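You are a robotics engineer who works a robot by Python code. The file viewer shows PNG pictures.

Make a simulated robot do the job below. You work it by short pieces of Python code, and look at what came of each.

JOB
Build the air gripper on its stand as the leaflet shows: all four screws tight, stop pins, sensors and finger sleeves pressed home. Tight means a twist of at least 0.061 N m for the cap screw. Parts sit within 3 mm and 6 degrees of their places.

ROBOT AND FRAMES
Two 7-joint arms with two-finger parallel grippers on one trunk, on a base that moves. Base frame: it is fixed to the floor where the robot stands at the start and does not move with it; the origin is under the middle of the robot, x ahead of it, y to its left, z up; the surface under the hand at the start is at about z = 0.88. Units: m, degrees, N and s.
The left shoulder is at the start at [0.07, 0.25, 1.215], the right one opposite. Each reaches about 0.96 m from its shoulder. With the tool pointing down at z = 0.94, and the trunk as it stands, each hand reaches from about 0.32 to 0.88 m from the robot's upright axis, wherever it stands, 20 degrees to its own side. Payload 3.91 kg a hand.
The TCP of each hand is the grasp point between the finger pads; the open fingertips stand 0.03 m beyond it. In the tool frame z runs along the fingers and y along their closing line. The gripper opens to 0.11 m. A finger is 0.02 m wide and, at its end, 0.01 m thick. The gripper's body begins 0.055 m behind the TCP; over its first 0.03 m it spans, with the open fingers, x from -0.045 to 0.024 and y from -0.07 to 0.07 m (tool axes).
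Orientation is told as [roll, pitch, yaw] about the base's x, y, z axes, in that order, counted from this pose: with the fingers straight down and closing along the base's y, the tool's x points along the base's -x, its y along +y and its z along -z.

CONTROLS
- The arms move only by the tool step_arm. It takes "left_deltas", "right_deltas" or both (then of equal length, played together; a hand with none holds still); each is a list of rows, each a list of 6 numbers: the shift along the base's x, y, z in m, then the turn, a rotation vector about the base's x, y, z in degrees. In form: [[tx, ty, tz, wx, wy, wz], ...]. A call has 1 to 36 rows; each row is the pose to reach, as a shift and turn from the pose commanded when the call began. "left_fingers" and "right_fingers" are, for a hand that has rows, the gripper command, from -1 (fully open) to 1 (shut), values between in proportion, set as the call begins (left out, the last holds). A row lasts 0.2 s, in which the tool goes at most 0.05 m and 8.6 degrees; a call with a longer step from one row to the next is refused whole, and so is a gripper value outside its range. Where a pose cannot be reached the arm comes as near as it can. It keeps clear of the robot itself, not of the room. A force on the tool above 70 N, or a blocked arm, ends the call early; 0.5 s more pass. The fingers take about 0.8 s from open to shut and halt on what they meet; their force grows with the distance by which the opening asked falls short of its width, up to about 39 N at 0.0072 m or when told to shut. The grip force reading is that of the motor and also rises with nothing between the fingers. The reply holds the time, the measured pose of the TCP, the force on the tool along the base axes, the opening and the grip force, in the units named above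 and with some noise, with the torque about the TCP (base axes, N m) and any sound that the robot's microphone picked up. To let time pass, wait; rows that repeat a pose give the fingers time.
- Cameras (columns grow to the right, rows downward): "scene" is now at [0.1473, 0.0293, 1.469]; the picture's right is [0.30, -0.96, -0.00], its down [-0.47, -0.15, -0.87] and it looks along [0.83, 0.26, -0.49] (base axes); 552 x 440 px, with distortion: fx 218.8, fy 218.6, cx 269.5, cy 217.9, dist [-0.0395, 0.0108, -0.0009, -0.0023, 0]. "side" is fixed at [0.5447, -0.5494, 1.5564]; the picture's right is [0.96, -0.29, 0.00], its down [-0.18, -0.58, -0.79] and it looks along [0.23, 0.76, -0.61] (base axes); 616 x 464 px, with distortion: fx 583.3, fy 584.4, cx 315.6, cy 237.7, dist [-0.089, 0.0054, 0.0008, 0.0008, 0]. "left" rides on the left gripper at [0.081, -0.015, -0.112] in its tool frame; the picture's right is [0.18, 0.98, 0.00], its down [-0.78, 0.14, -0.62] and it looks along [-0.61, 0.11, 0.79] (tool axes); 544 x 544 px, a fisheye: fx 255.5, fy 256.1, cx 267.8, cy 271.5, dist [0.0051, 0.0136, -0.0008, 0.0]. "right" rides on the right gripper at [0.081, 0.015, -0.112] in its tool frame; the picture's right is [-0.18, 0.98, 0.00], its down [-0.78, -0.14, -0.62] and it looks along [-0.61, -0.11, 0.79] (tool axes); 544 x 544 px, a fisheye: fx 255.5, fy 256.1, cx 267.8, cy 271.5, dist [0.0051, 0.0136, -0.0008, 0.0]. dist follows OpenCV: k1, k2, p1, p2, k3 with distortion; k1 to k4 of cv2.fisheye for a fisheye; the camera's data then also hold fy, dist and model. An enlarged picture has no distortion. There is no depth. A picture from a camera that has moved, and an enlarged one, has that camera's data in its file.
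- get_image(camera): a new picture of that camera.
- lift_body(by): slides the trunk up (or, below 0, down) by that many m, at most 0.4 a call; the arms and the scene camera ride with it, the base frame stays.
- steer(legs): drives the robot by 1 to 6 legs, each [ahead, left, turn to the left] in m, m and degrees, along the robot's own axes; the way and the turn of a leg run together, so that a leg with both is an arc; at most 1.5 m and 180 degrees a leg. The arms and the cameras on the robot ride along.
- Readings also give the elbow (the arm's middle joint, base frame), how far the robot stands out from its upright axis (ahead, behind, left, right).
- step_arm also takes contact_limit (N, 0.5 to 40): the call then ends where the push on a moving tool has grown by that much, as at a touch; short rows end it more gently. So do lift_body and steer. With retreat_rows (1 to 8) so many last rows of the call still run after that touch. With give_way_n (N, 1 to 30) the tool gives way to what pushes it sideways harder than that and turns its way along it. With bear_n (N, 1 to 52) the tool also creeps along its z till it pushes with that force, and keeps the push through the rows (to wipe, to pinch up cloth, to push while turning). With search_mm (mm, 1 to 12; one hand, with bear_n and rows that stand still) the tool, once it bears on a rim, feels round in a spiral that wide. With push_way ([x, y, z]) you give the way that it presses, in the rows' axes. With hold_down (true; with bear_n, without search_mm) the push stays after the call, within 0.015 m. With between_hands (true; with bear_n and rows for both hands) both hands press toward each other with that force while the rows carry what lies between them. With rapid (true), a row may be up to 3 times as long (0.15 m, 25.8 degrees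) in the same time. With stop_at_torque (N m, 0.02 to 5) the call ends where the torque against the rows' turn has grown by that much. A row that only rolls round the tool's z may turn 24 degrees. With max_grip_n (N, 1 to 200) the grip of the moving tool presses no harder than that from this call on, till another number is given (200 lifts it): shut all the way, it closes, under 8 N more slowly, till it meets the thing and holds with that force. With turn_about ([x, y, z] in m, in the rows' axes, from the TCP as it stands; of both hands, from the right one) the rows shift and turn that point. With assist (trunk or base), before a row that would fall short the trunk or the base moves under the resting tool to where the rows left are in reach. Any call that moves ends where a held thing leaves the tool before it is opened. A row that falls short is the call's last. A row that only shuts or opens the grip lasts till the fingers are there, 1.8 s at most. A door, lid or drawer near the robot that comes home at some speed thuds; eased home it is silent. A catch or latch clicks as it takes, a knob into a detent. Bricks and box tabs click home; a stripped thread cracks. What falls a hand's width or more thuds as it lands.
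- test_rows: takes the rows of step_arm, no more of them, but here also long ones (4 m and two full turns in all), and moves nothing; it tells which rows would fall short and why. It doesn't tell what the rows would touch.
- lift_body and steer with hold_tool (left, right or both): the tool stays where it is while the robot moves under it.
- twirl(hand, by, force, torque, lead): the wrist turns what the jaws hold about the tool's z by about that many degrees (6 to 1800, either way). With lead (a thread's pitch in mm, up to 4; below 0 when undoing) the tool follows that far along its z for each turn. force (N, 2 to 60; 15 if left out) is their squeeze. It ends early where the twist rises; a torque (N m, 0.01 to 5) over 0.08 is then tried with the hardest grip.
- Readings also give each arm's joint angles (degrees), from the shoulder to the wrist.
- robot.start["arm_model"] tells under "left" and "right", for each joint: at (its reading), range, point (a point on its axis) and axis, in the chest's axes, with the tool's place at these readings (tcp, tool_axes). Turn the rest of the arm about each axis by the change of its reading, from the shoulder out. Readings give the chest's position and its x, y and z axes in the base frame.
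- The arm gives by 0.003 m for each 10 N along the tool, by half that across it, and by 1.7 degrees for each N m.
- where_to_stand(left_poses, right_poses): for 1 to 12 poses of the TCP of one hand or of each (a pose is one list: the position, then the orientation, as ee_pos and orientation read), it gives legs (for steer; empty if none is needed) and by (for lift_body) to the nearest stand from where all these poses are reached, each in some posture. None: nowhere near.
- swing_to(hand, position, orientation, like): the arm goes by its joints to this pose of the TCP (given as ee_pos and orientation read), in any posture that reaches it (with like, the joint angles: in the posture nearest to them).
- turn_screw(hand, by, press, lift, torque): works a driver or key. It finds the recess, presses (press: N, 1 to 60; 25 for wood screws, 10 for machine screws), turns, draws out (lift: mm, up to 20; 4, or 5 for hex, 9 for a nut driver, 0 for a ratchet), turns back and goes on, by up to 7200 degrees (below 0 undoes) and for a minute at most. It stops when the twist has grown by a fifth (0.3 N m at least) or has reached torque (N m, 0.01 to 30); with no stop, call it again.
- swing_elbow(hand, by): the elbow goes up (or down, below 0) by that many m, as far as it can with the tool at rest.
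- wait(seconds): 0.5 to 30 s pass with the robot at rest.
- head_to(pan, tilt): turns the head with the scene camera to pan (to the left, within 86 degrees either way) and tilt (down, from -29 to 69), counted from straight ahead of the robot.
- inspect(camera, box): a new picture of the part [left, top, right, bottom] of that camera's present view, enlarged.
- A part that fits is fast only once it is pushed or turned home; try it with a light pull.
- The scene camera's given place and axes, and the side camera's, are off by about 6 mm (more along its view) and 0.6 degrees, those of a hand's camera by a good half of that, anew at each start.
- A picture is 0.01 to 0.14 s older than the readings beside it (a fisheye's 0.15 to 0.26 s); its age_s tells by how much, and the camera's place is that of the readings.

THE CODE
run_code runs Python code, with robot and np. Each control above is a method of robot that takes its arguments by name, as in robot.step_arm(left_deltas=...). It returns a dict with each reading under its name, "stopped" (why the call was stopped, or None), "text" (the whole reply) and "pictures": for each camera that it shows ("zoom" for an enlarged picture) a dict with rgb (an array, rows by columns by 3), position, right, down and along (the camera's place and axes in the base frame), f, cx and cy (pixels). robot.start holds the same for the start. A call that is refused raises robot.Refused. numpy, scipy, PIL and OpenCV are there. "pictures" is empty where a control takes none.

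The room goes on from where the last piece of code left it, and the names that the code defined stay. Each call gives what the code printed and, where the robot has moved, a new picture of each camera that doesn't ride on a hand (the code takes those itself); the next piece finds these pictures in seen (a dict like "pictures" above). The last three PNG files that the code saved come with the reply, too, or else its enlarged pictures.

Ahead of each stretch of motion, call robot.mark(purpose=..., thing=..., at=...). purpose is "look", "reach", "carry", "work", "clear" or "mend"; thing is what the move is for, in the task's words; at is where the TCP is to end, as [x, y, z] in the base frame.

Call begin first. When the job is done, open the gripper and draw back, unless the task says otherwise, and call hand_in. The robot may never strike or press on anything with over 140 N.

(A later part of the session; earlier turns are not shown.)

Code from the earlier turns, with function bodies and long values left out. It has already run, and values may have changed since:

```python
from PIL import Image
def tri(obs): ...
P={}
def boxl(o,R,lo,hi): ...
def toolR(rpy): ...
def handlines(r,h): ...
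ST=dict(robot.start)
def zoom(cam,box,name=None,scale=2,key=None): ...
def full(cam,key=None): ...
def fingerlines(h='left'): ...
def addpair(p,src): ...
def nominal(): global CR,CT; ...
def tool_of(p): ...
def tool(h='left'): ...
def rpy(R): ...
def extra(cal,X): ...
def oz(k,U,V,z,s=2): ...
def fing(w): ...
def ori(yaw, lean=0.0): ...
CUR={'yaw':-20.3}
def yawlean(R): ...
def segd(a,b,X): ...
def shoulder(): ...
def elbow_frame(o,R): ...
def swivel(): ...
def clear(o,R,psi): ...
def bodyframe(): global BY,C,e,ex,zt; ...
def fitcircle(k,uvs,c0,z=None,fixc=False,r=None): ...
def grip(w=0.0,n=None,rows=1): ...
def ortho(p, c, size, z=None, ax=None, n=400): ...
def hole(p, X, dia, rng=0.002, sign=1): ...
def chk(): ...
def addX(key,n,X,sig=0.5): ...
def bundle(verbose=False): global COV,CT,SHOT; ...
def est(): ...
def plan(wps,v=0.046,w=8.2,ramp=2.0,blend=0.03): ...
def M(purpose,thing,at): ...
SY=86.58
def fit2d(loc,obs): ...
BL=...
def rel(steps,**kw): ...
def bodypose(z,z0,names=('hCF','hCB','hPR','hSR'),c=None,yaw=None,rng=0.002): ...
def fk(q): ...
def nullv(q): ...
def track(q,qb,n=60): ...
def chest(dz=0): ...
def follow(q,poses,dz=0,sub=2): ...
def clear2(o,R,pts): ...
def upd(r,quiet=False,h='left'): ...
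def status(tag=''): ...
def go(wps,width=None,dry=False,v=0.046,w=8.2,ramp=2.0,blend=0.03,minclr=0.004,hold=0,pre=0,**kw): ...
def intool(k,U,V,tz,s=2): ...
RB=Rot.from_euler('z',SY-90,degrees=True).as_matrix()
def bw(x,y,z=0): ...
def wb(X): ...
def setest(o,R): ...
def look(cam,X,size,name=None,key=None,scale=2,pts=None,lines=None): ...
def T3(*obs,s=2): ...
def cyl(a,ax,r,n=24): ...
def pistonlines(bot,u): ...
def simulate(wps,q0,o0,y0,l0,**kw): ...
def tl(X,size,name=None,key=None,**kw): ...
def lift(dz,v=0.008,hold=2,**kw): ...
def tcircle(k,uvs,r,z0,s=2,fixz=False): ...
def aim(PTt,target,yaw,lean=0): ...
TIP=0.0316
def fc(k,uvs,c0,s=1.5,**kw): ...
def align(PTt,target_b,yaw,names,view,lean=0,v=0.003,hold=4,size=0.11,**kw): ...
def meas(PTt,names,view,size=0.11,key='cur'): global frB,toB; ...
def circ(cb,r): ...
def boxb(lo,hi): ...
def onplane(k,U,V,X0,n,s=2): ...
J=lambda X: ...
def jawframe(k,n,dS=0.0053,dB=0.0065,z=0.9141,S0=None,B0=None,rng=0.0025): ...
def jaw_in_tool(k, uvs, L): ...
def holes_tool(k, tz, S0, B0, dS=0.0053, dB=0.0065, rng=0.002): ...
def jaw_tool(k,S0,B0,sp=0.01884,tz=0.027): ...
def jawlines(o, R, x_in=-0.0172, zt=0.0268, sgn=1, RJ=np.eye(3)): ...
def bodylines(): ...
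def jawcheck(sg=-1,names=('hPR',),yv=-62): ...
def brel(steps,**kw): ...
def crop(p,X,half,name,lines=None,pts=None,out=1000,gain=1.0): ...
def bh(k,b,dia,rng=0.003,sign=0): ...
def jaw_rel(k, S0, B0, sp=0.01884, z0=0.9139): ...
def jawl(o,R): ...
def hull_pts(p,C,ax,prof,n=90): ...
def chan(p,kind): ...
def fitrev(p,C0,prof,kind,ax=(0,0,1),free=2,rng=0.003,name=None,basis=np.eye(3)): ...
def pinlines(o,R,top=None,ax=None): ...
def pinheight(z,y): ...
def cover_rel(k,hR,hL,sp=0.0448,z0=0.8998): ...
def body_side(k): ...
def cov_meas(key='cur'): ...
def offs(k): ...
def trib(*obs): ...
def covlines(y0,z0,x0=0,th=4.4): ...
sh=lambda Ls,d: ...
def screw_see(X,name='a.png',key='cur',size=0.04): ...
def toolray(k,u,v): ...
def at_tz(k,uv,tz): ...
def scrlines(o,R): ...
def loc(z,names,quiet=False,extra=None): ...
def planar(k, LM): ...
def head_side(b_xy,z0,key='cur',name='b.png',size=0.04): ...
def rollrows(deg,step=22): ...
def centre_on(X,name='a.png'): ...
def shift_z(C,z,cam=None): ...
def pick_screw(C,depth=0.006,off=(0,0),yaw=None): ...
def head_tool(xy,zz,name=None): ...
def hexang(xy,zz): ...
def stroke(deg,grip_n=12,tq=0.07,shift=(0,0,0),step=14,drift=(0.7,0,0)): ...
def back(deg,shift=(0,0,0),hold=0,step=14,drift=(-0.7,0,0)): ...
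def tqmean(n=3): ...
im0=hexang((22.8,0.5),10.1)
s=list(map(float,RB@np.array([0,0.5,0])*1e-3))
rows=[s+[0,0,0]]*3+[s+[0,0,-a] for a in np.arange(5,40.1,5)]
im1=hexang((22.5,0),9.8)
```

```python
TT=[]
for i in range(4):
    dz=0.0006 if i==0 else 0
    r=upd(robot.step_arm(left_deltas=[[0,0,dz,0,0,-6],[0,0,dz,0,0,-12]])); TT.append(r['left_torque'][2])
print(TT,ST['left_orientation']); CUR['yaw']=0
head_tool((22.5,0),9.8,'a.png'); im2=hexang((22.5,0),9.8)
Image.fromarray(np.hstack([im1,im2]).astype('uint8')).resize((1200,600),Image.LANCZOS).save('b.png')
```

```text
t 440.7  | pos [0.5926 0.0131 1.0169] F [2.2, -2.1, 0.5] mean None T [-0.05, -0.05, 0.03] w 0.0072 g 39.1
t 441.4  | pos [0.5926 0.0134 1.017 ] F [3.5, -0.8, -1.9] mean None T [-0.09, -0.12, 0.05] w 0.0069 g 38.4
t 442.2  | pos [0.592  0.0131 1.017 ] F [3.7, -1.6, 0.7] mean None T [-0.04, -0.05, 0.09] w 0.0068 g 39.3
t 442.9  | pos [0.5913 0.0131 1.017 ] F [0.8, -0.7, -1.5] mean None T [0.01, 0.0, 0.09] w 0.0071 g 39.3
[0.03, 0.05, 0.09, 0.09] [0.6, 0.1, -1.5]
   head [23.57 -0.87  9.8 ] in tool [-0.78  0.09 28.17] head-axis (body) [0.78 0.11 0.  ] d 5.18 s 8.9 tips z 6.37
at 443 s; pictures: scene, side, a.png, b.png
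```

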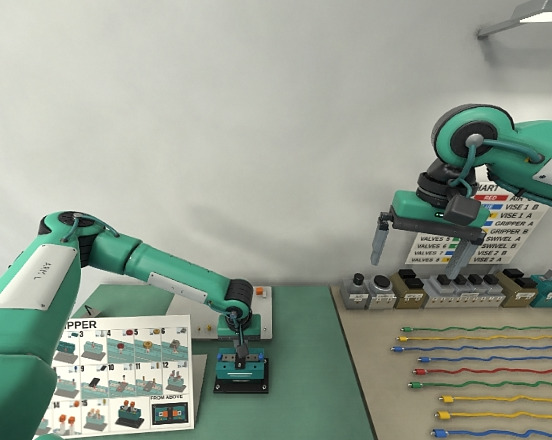

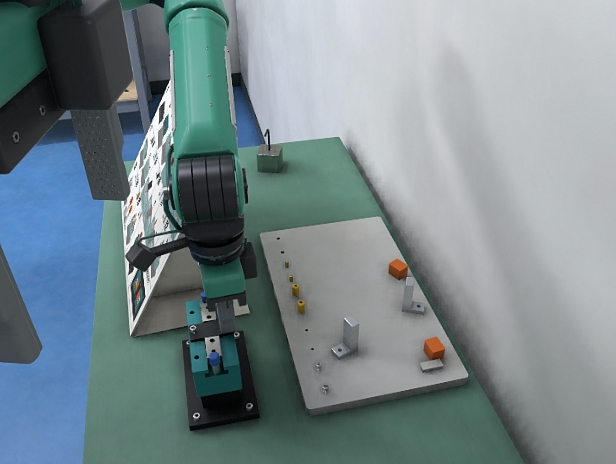

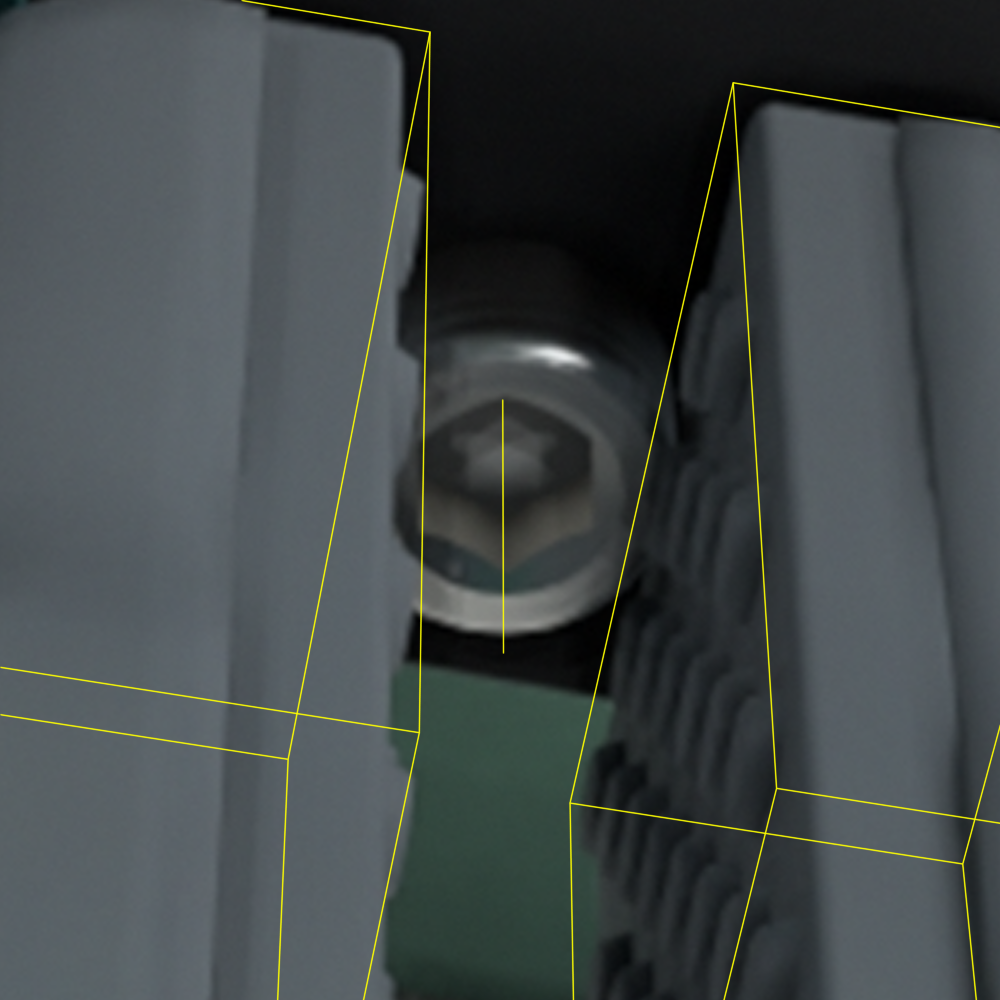

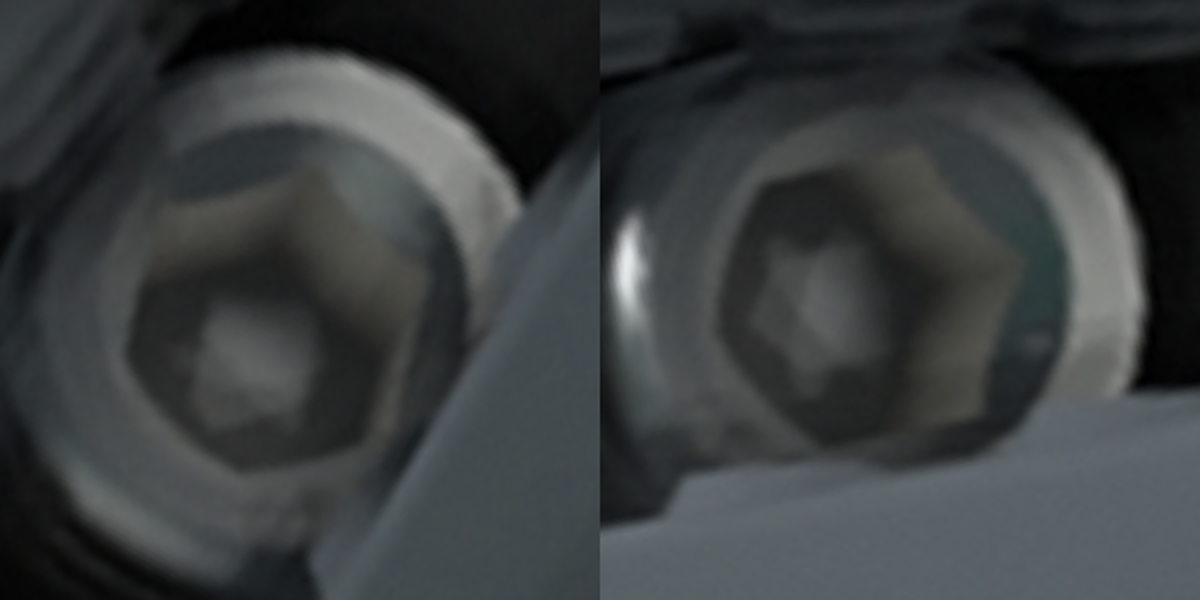

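```python
BL['sF']=np.array([-0.0223,0,0.0122])
CUR['yaw']=0
tgt=aim([0,0,TIP],bw(-22.3,0.0,7.3),SY)
M('reach','cap screw',tgt)
o,R=tool()
wps=[(o+[0,0,0.011],8,0),(tgt+[0,0,0.010],SY-6,0),(tgt,SY,0)]
go(wps,width=0.014,pre=1,v=0.008,blend=0.006,hold=3,max_grip_n=200)
head_tool((-22.3,0),12.3,'a.png')
print(meas([0,0,TIP],['hSL','hSR','jRs','jRb','jLs','jLb'],(0,0,5),0.13))
head_side((22.4,0),9.8,name='b.png'); head_side((-22.3,0),12.4,name='c.png')
```

```text
t 446.8  | pos [0.5443 0.0175 1.0194] F [0.1, -0.7, -0.1] mean [-0.06, -0.04, 0.06] T [0.01, -0.07, -0.02] w 0.0141 g 0.1
  tool [0.5462 0.0163 1.0187] tipz 0.9887 yaw 86.24 lean 0.04 side 0.03 clr [0.061 0.072 0.345] J [  86   47 -114  126 -110   70   10]
   miss mm [-0.78 -0.18  0.39]
   head [-22.48  -1.56  12.3 ] in tool [ 1.35 -0.61 26.99] head-axis (body) [ 0.6  -1.35 -0.  ] d 5.50 s 9.9 tips z 7.69
  skip hSL 5.43 8.6
  skip jLs 5.49 1.8
loc: n 4 seen off [ 0.05 -1.56 -0.26 -0.14] res 0.29 | tips in body [-23.24   1.29   7.95] yaw 86.38 lean 0.04
   PART at [-23.24   1.29   7.95]
[-23.2365   1.2925   7.9497]
head top (side) [22.24  0.   10.1 ] d 5.60 s 9.7
head top (side) [-22.4    0.    12.38] d 5.52 s 17.9
at 447 s; pictures: scene, side, a.png, b.png, c.png
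```

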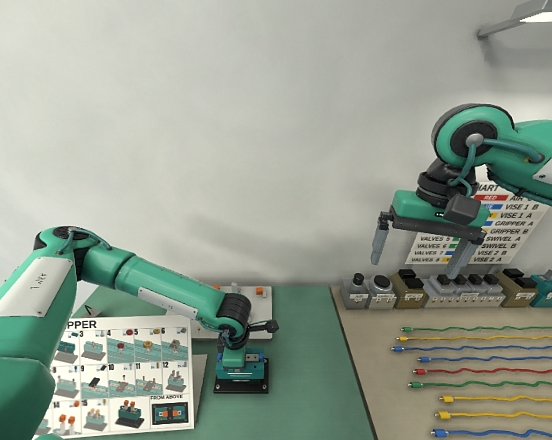

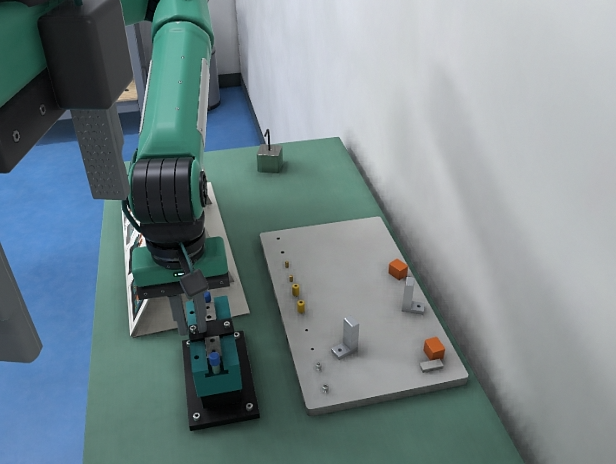

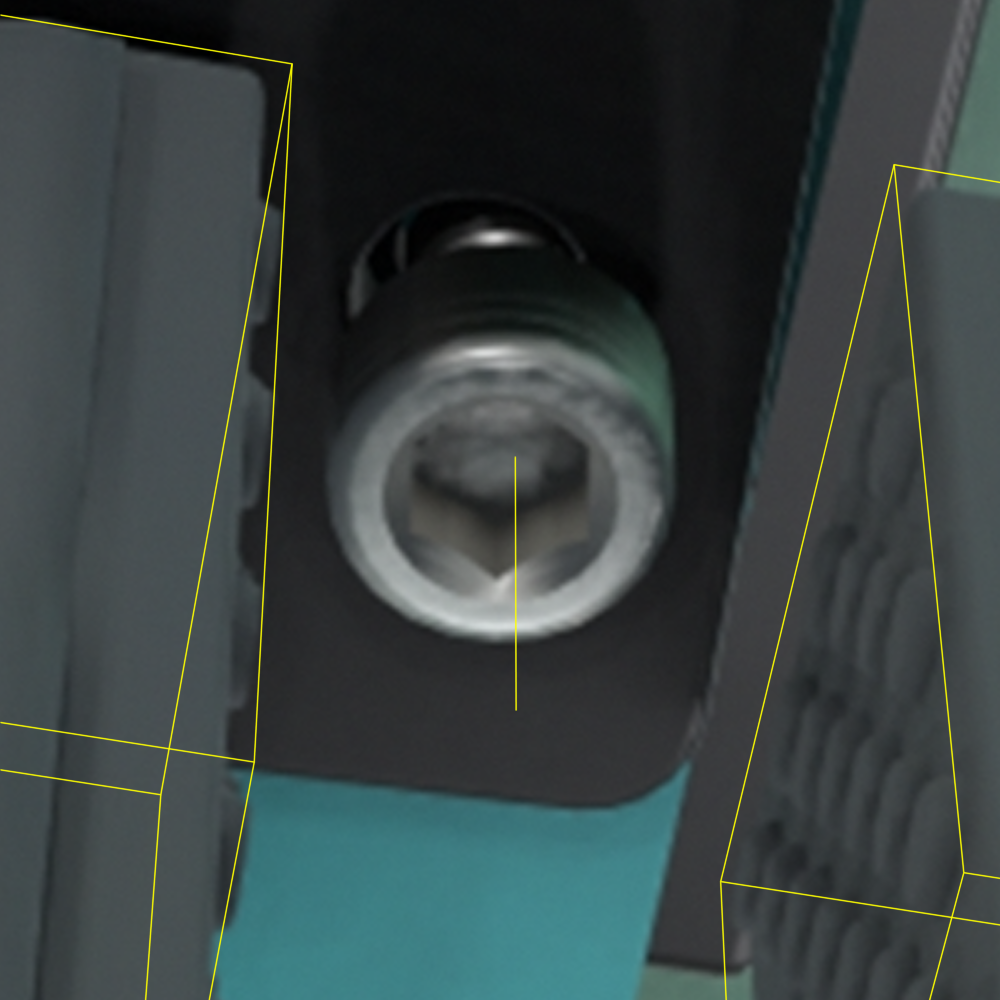

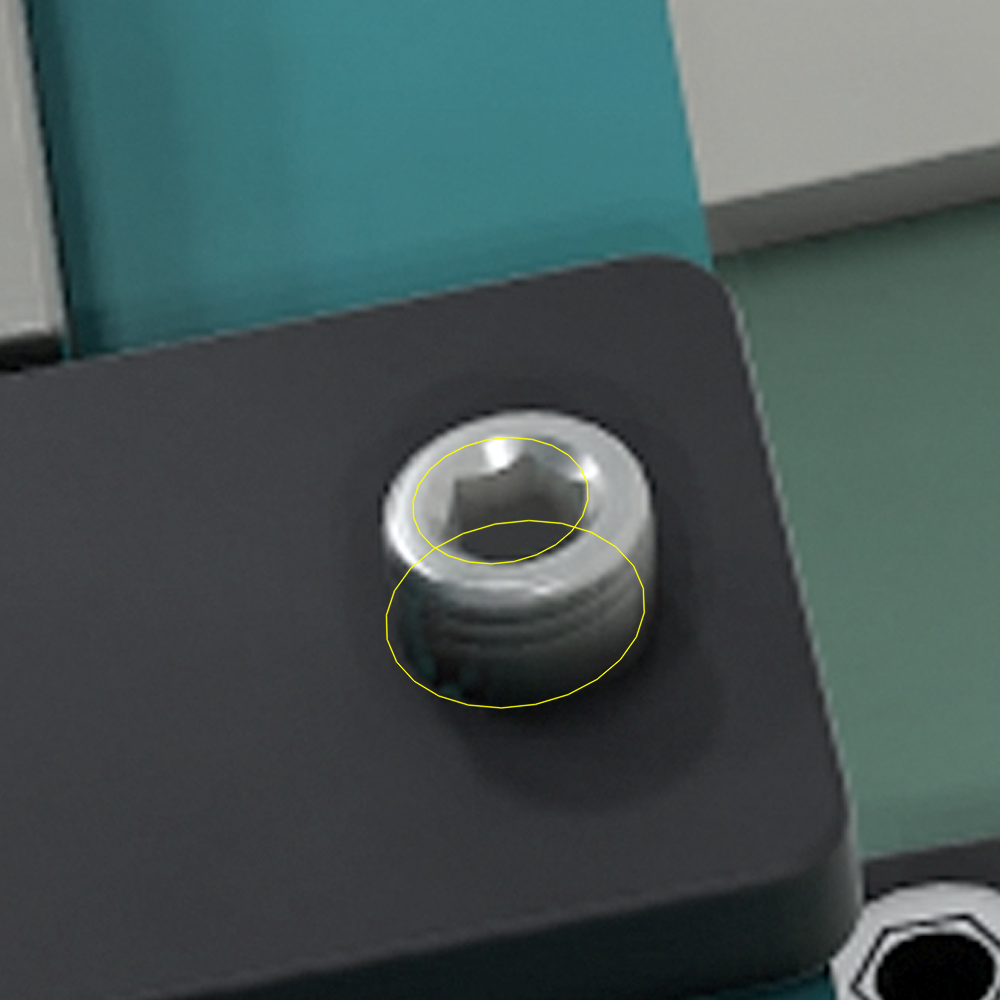

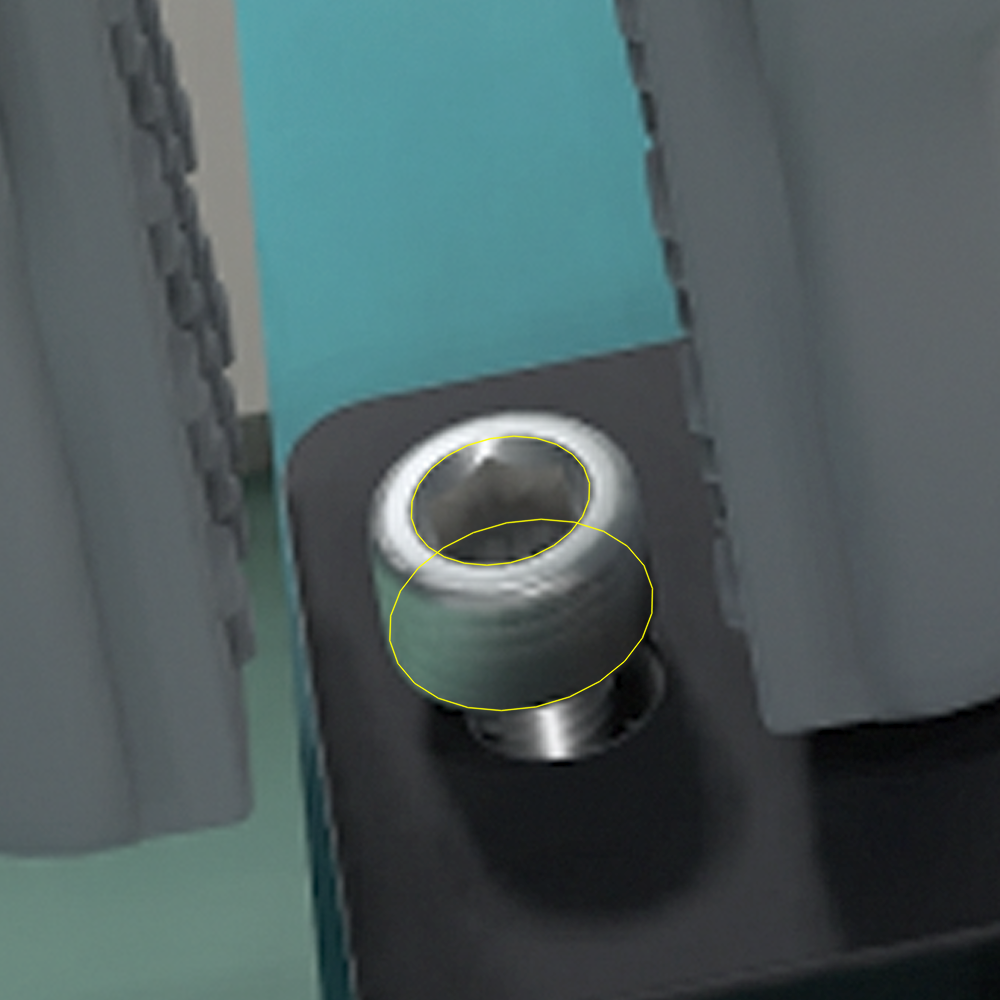

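```python
M('work','cap screw',tool()[0])
zz=12.35
r=stroke(114,shift=(0.6,-1.6,-0.7),tq=0.15,drift=(0.3,0,0)); zz-=114/360*0.8
if not r.get('stopped'):
    back(203,drift=(-0.7,0,0)); b=head_tool((-22.3,0),zz,'a.png')
    for i in range(2):
        r=stroke(203,tq=0.15,shift=(0,0,0) if np.hypot(*b[:2])<0.5 else (b[0]*0.8,b[1]*0.8,0))
        if r.get('stopped'): break
        back(203); zz-=203/360*0.8
        b=head_tool((-22.3,0),zz,'a.png')
print(zz)
```

```text
t 449.6  | pos [0.5469 0.0156 1.0197] F [-2.0, 1.5, 3.2] mean None T [0.05, 0.03, -0.01] w 0.0071 g 30.1
   yaw [-0.1, 0.3, -27.9] J [  96   42 -126  125 -106   62 -102]
t 454.1  | pos [0.5468 0.0157 1.0192] F [0.2, 0.0, 0.0] mean None T [0.0, 0.01, -0.02] w 0.0137 g 0.0
  tool [0.5501 0.0144 1.0168] tipz 0.9868 yaw 175.54 lean 0.13 side 0.19 clr [0.051 0.056 0.29 ] J [  79   49 -106  126 -110   75   96]
   head [-20.64  -1.98  12.1 ] in tool [-1.47  0.06 25.27] head-axis (body) [-1.47 -0.03  0.  ] d 5.70 s 7.5 tips z 5.76
t 458.1  | pos [0.5465 0.0149 1.0163] F [2.5, 0.6, 0.7] mean None T [-0.08, -0.05, 0.05] w 0.0072 g 31.0
   yaw [0.3, 0.0, -28.0] J [  97   42 -127  126 -106   62 -102]
t 462.2  | pos [0.545  0.0153 1.019 ] F [-1.0, 1.0, 0.2] mean None T [-0.04, 0.04, 0.01] w 0.0141 g 0.0
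  tool [0.5457 0.0147 1.0177] tipz 0.9877 yaw 175.37 lean 0.04 side 0.20 clr [0.053 0.056 0.295] J [  79   49 -106  126 -110   75   97]
   head [-24.27  -1.64  11.65] in tool [-0.79 -0.25 26.69] head-axis (body) [-0.78  0.26 -0.  ] d 5.68 s 7.4 tips z 6.73
t 466.6  | pos [0.5472 0.0158 1.018 ] F [3.5, -2.5, 1.1] mean None T [-0.07, -0.13, -0.02] w 0.0071 g 28.5
   yaw [-0.1, 0.0, -27.9] J [  96   43 -126  126 -107   61 -102]
t 471.0  | pos [0.5445 0.0167 1.0186] F [0.4, -0.5, -0.4] mean None T [0.0, 0.05, 0.0] w 0.0139 g 0.1
  tool [0.5461 0.0158 1.0191] tipz 0.9891 yaw 175.52 lean -0.09 side 0.31 clr [0.053 0.055 0.295] J [  78   49 -105  126 -111   76   97]
   head [-23.89  -1.23  11.19] in tool [-0.75  0.33 28.49] head-axis (body) [-0.76 -0.32  0.  ] d 5.67 s 7.4 tips z 8.08
11.194444444444445
at 471 s; pictures: scene, side, a.png
```

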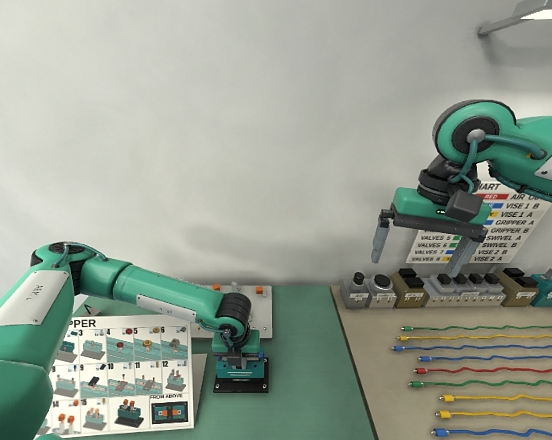

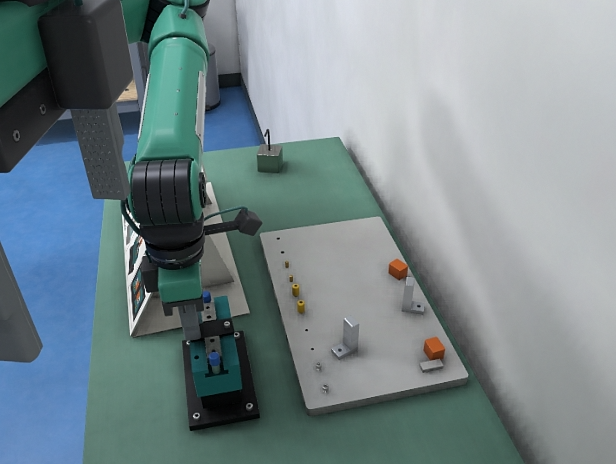

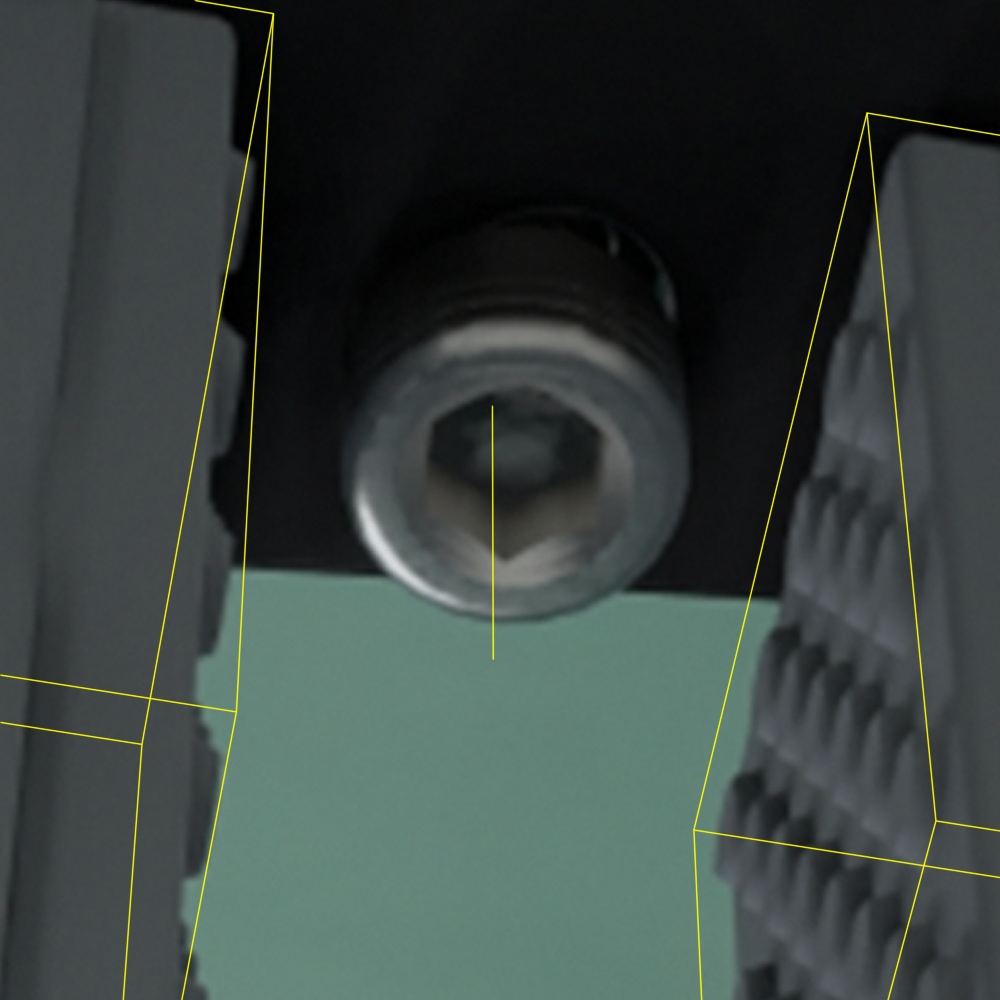

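```python
for i in range(2):
    r=stroke(203,tq=0.15,shift=(0,0,-0.7) if i==0 else (0,0,0))
    if r.get('stopped'): break
    back(203); zz-=203/360*0.8
    b=head_tool((-22.3,0),zz,'a.png')
    if i==0: imA=hexang((-22.8,-1),zz)
print(zz); imB=hexang((-22.8,-1),zz)
Image.fromarray(np.hstack([imA,imB]).astype('uint8')).resize((1200,600),Image.LANCZOS).save('b.png')
```

```text
t 475.4  | pos [0.5475 0.016  1.0175] F [5.8, -1.9, 0.1] mean None T [-0.09, -0.16, 0.02] w 0.0065 g 29.0
   yaw [0.0, -0.2, -28.1] J [  97   42 -127  126 -107   61 -102]
t 480.4  | pos [0.5452 0.0164 1.0172] F [0.7, 0.0, 0.4] mean None T [-0.03, -0.01, -0.02] w 0.014 g 0.0
  tool [0.5461 0.0153 1.0176] tipz 0.9876 yaw 175.48 lean 0.09 side 0.10 clr [0.053 0.056 0.294] J [  79   49 -106  126 -111   75   97]
   head [-23.65  -1.45  10.74] in tool [-0.44  0.16 27.44] head-axis (body) [-0.44 -0.15  0.  ] d 5.68 s 7.9 tips z 6.58
t 484.9  | pos [0.5465 0.0142 1.0168] F [3.3, -2.9, -0.5] mean None T [-0.1, -0.12, 0.0] w 0.0073 g 29.5
   yaw [0.0, 0.0, -28.0] J [  97   42 -127  126 -106   61 -102]
t 489.4  | pos [0.5454 0.0165 1.0164] F [0.3, -0.5, -0.4] mean None T [0.0, -0.04, 0.01] w 0.0139 g 0.2
  tool [0.5459 0.016  1.0169] tipz 0.9869 yaw 175.43 lean -0.01 side 0.18 clr [0.053 0.055 0.295] J [  78   49 -106  126 -112   75   97]
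   head [-22.94  -0.4   10.29] in tool [ 0.47 -0.27 27.16] head-axis (body) [ 0.47  0.26 -0.  ] d 5.52 s 7.2 tips z 5.85
10.292222222222223
at 489 s; pictures: scene, side, a.png, b.png
```

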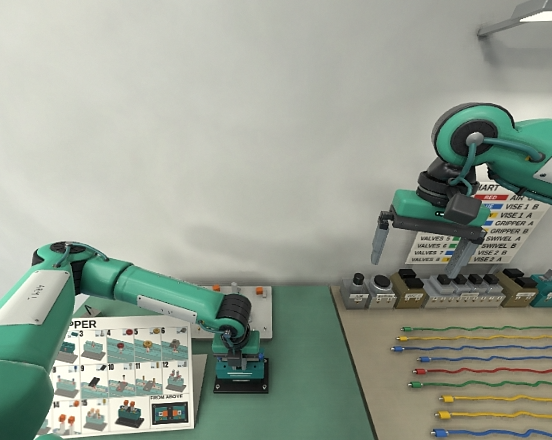

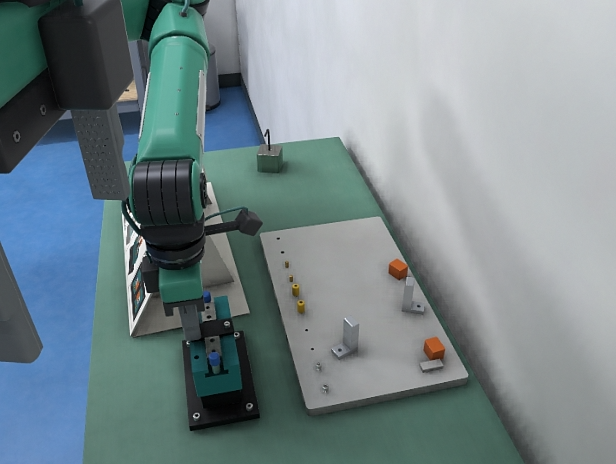

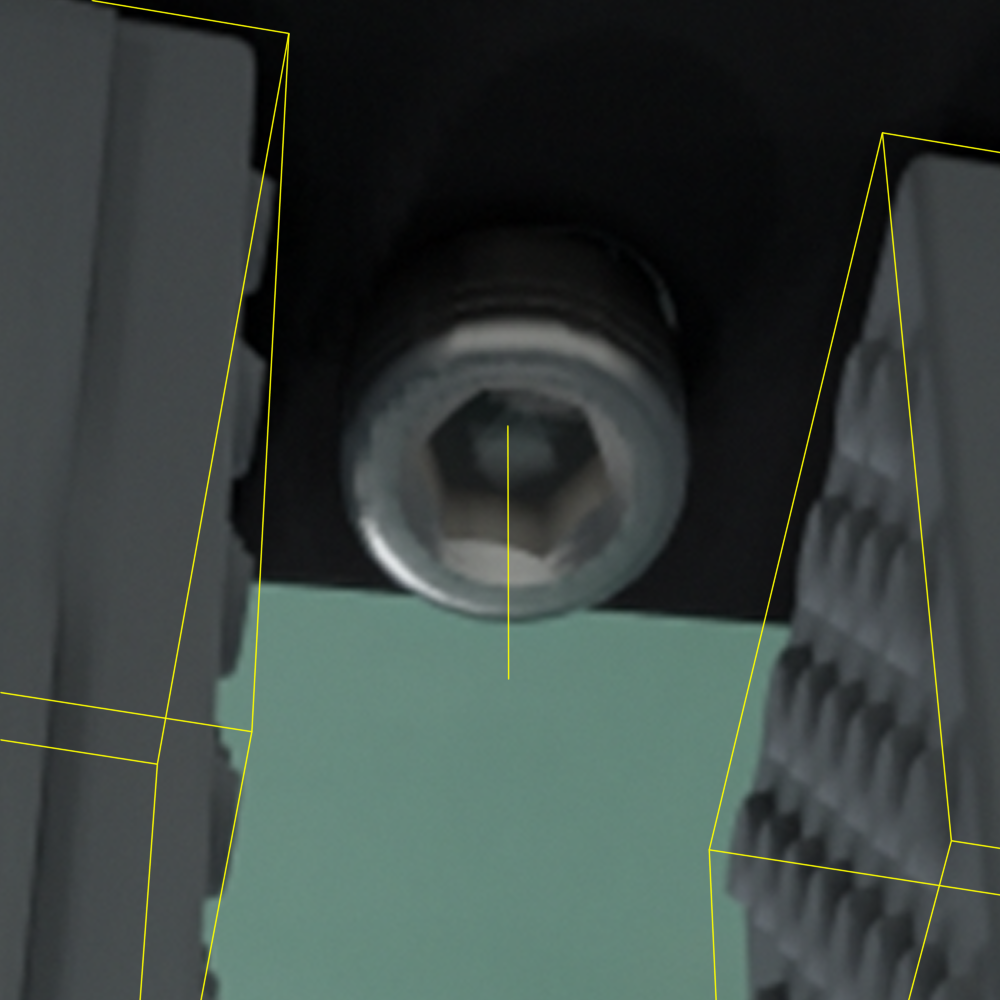

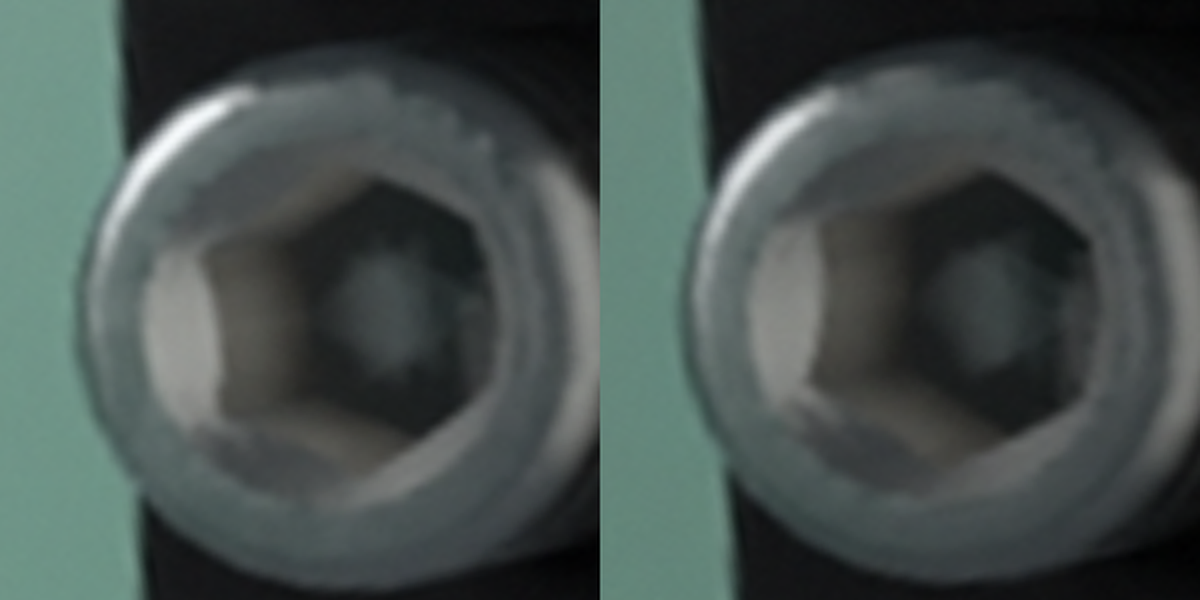

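```python
r=stroke(89,grip_n=200,tq=0.2,step=9,drift=(0.7,0,0)); CUR['yaw']=86
b=head_tool((-22.3,0),10.0,'a.png'); imC=hexang((-22.6,-1),10.0)
Image.fromarray(np.hstack([imB,imC]).astype('uint8')).resize((1200,600),Image.LANCZOS).save('b.png')
head_side((-22.3,0),10.1,name='c.png',key='s')
```

```text
t 492.7  | pos [0.546  0.0167 1.017 ] F [1.8, 1.8, 0.7] mean None T [0.02, -0.09, 0.05] w 0.0073 g 40.0
   yaw [-0.1, -0.1, 86.3] J [  88   46 -116  126 -109   69   10]
   head [-22.2   -0.79  10.  ] in tool [ 0.54  0.06 26.69] head-axis (body) [-0.06 -0.54 -0.  ] d 5.06 s 7.3 tips z 5.09
head top (side) [-22.31   0.     9.67] d 5.52 s 15.8
at 493 s; pictures: scene, side, a.png, b.png, c.png
```

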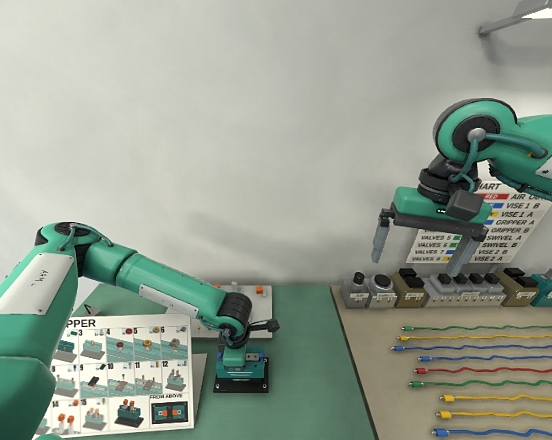

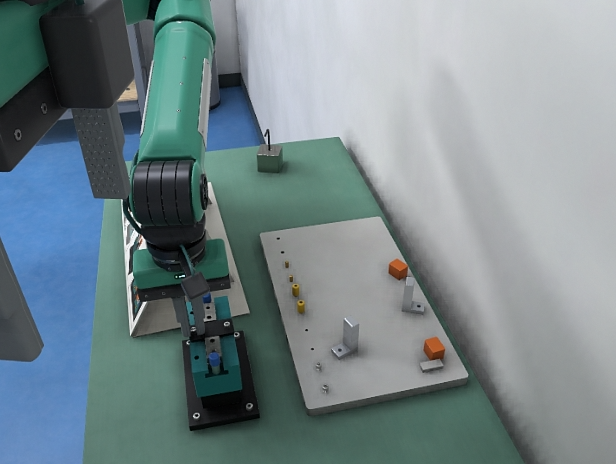

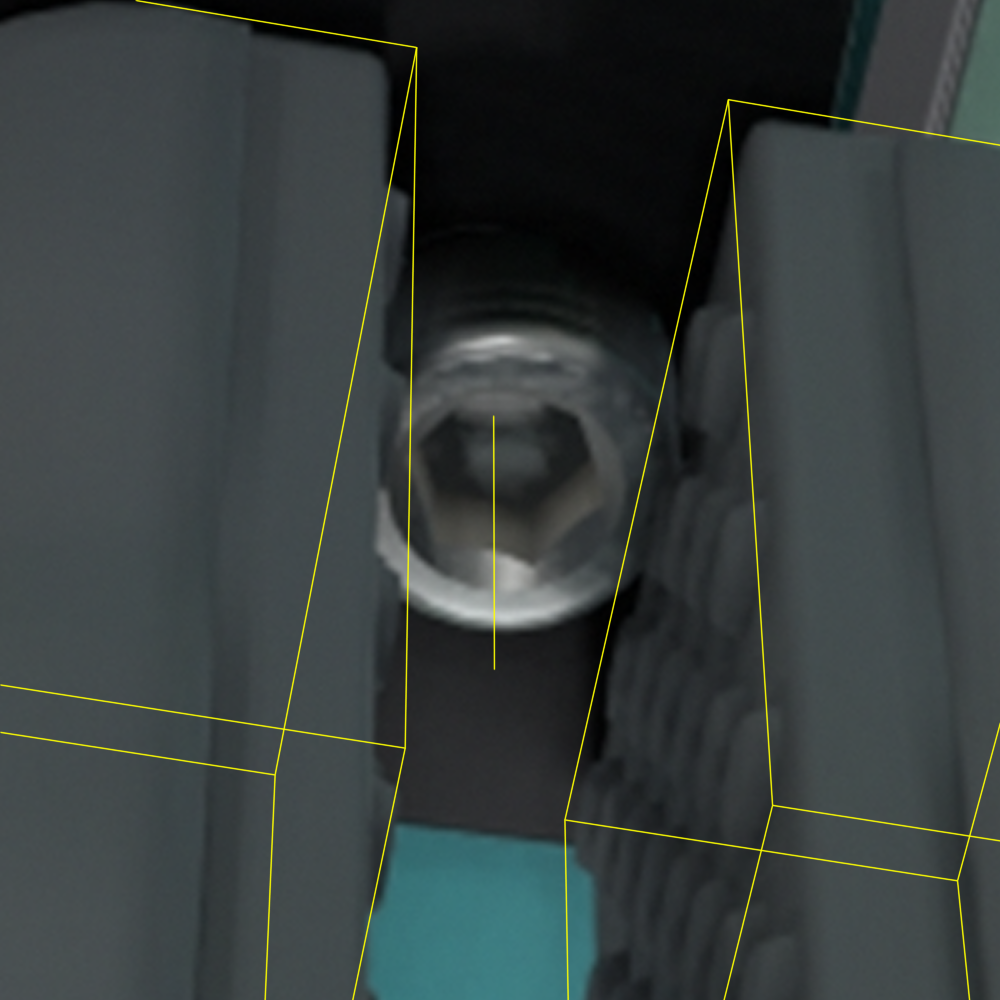

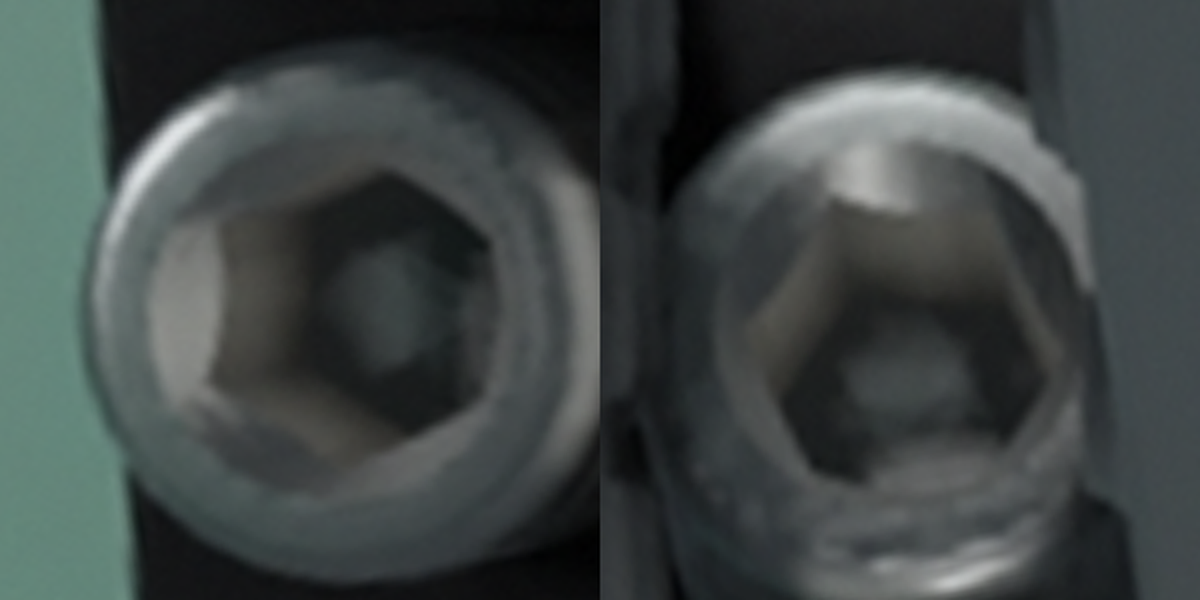

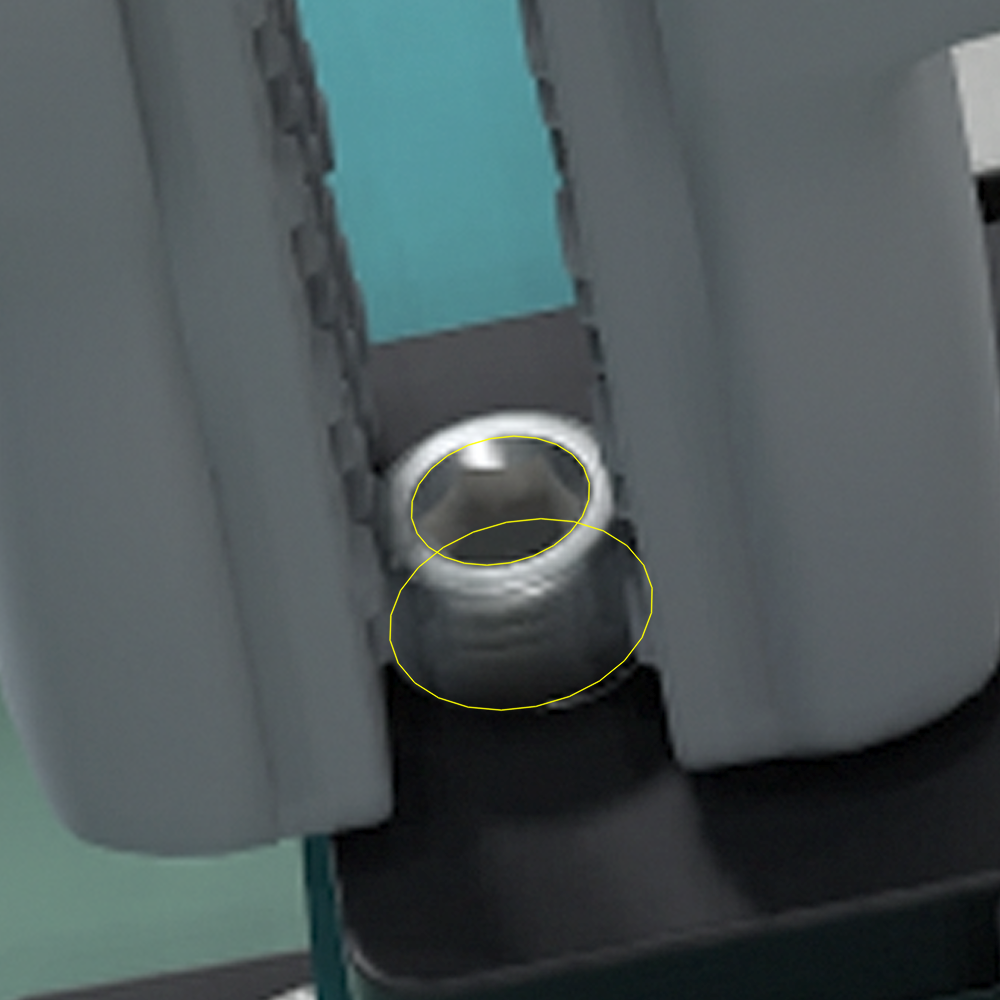

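```python
def turn_on(deg,step=7,dz=0,tq=0.2):
    rows=[[0,0,dz,0,0,x[5]] for x in rollrows(-deg,step)]
    r=upd(robot.step_arm(left_deltas=rows,stop_at_torque=tq)); CUR['yaw']=ST['left_orientation'][2]; print('  yaw',ST['left_orientation']); return r
turn_on(70,dz=0.0002)
b=head_tool((-22.3,0),9.9,'a.png'); imD=hexang((-22.6,-1),9.9)
Image.fromarray(np.hstack([imC,imD]).astype('uint8')).resize((1200,600),Image.LANCZOS).save('b.png')
```

```text
t 495.6  | pos [0.5479 0.015  1.0166] F [4.0, -0.1, 0.4] mean None T [0.0, -0.16, 0.04] w 0.0073 g 39.1
  yaw [0.0, 0.0, 16.2]
   head [-22.    -1.87   9.9 ] in tool [ 0.26  0.08 27.42] head-axis (body) [-0.27 -0.02  0.  ] d 5.21 s 8.0 tips z 5.72
at 496 s; pictures: scene, side, a.png, b.png
```

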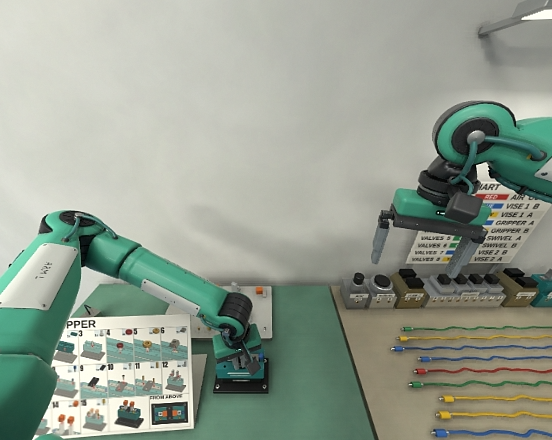

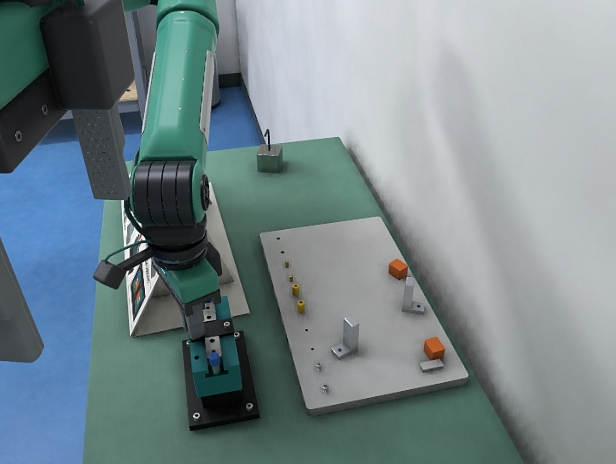

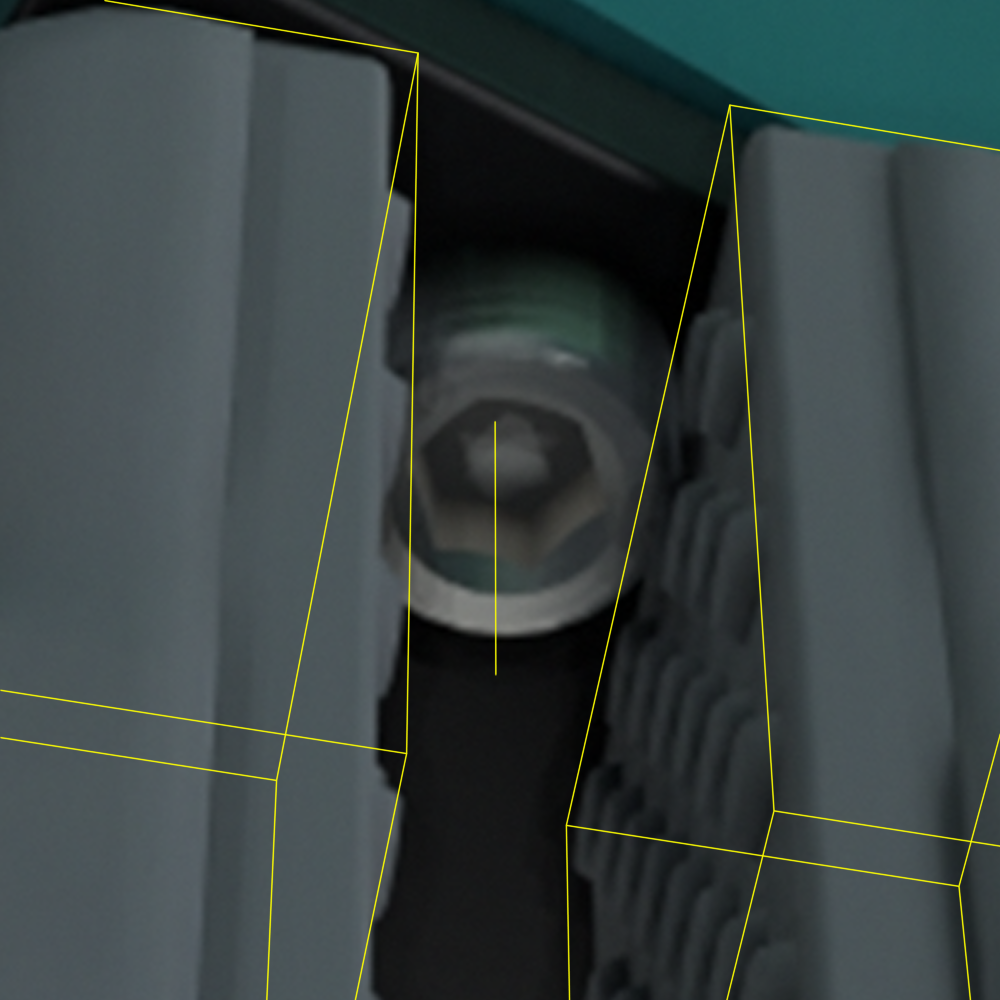

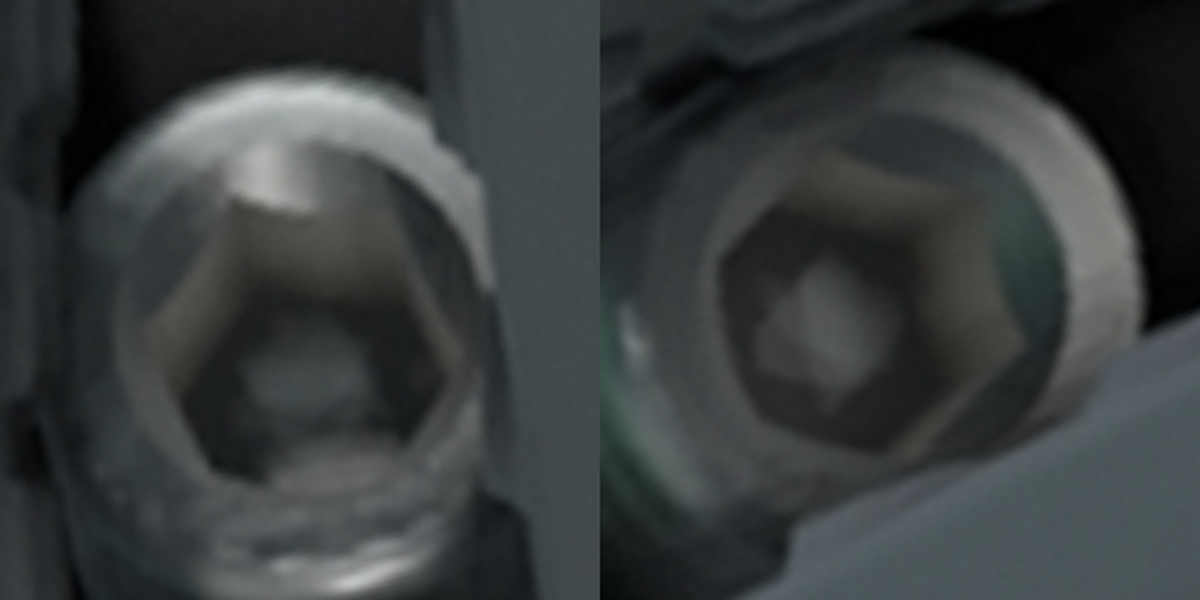

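```python
TT=[]
for i in range(3):
    r=upd(robot.step_arm(left_deltas=[[0,0,0,0,0,-5],[0,0,0,0,0,-10],[0,0,0,0,0,-15]])); TT.append(r['left_torque'][2])
CUR['yaw']=-29; print(TT,ST['left_orientation'])
b=head_tool((-22.3,0),9.9,'a.png'); imE=hexang((-22.6,-1),9.9)
Image.fromarray(np.hstack([imD,imE]).astype('uint8')).resize((1200,600),Image.LANCZOS).save('b.png')
```

```text
t 496.7  | pos [0.5466 0.0141 1.017 ] F [4.1, -1.5, 0.7] mean None T [-0.07, -0.09, 0.04] w 0.0073 g 39.0
t 497.6  | pos [0.5468 0.0163 1.0188] F [3.7, -2.9, -0.1] mean None T [-0.06, -0.09, 0.01] w 0.0067 g 39.8
t 498.5  | pos [0.5453 0.0151 1.017 ] F [3.5, -1.1, -0.3] mean None T [-0.07, -0.05, 0.07] w 0.0067 g 39.0
[0.04, 0.01, 0.07] [0.0, -0.2, -28.6]
   head [-21.81  -1.14   9.9 ] in tool [-1.01  0.27 27.93] head-axis (body) [ 1.03 -0.19  0.  ] d 5.51 s 6.7 tips z 6.23
at 498 s; pictures: scene, side, a.png, b.png
```

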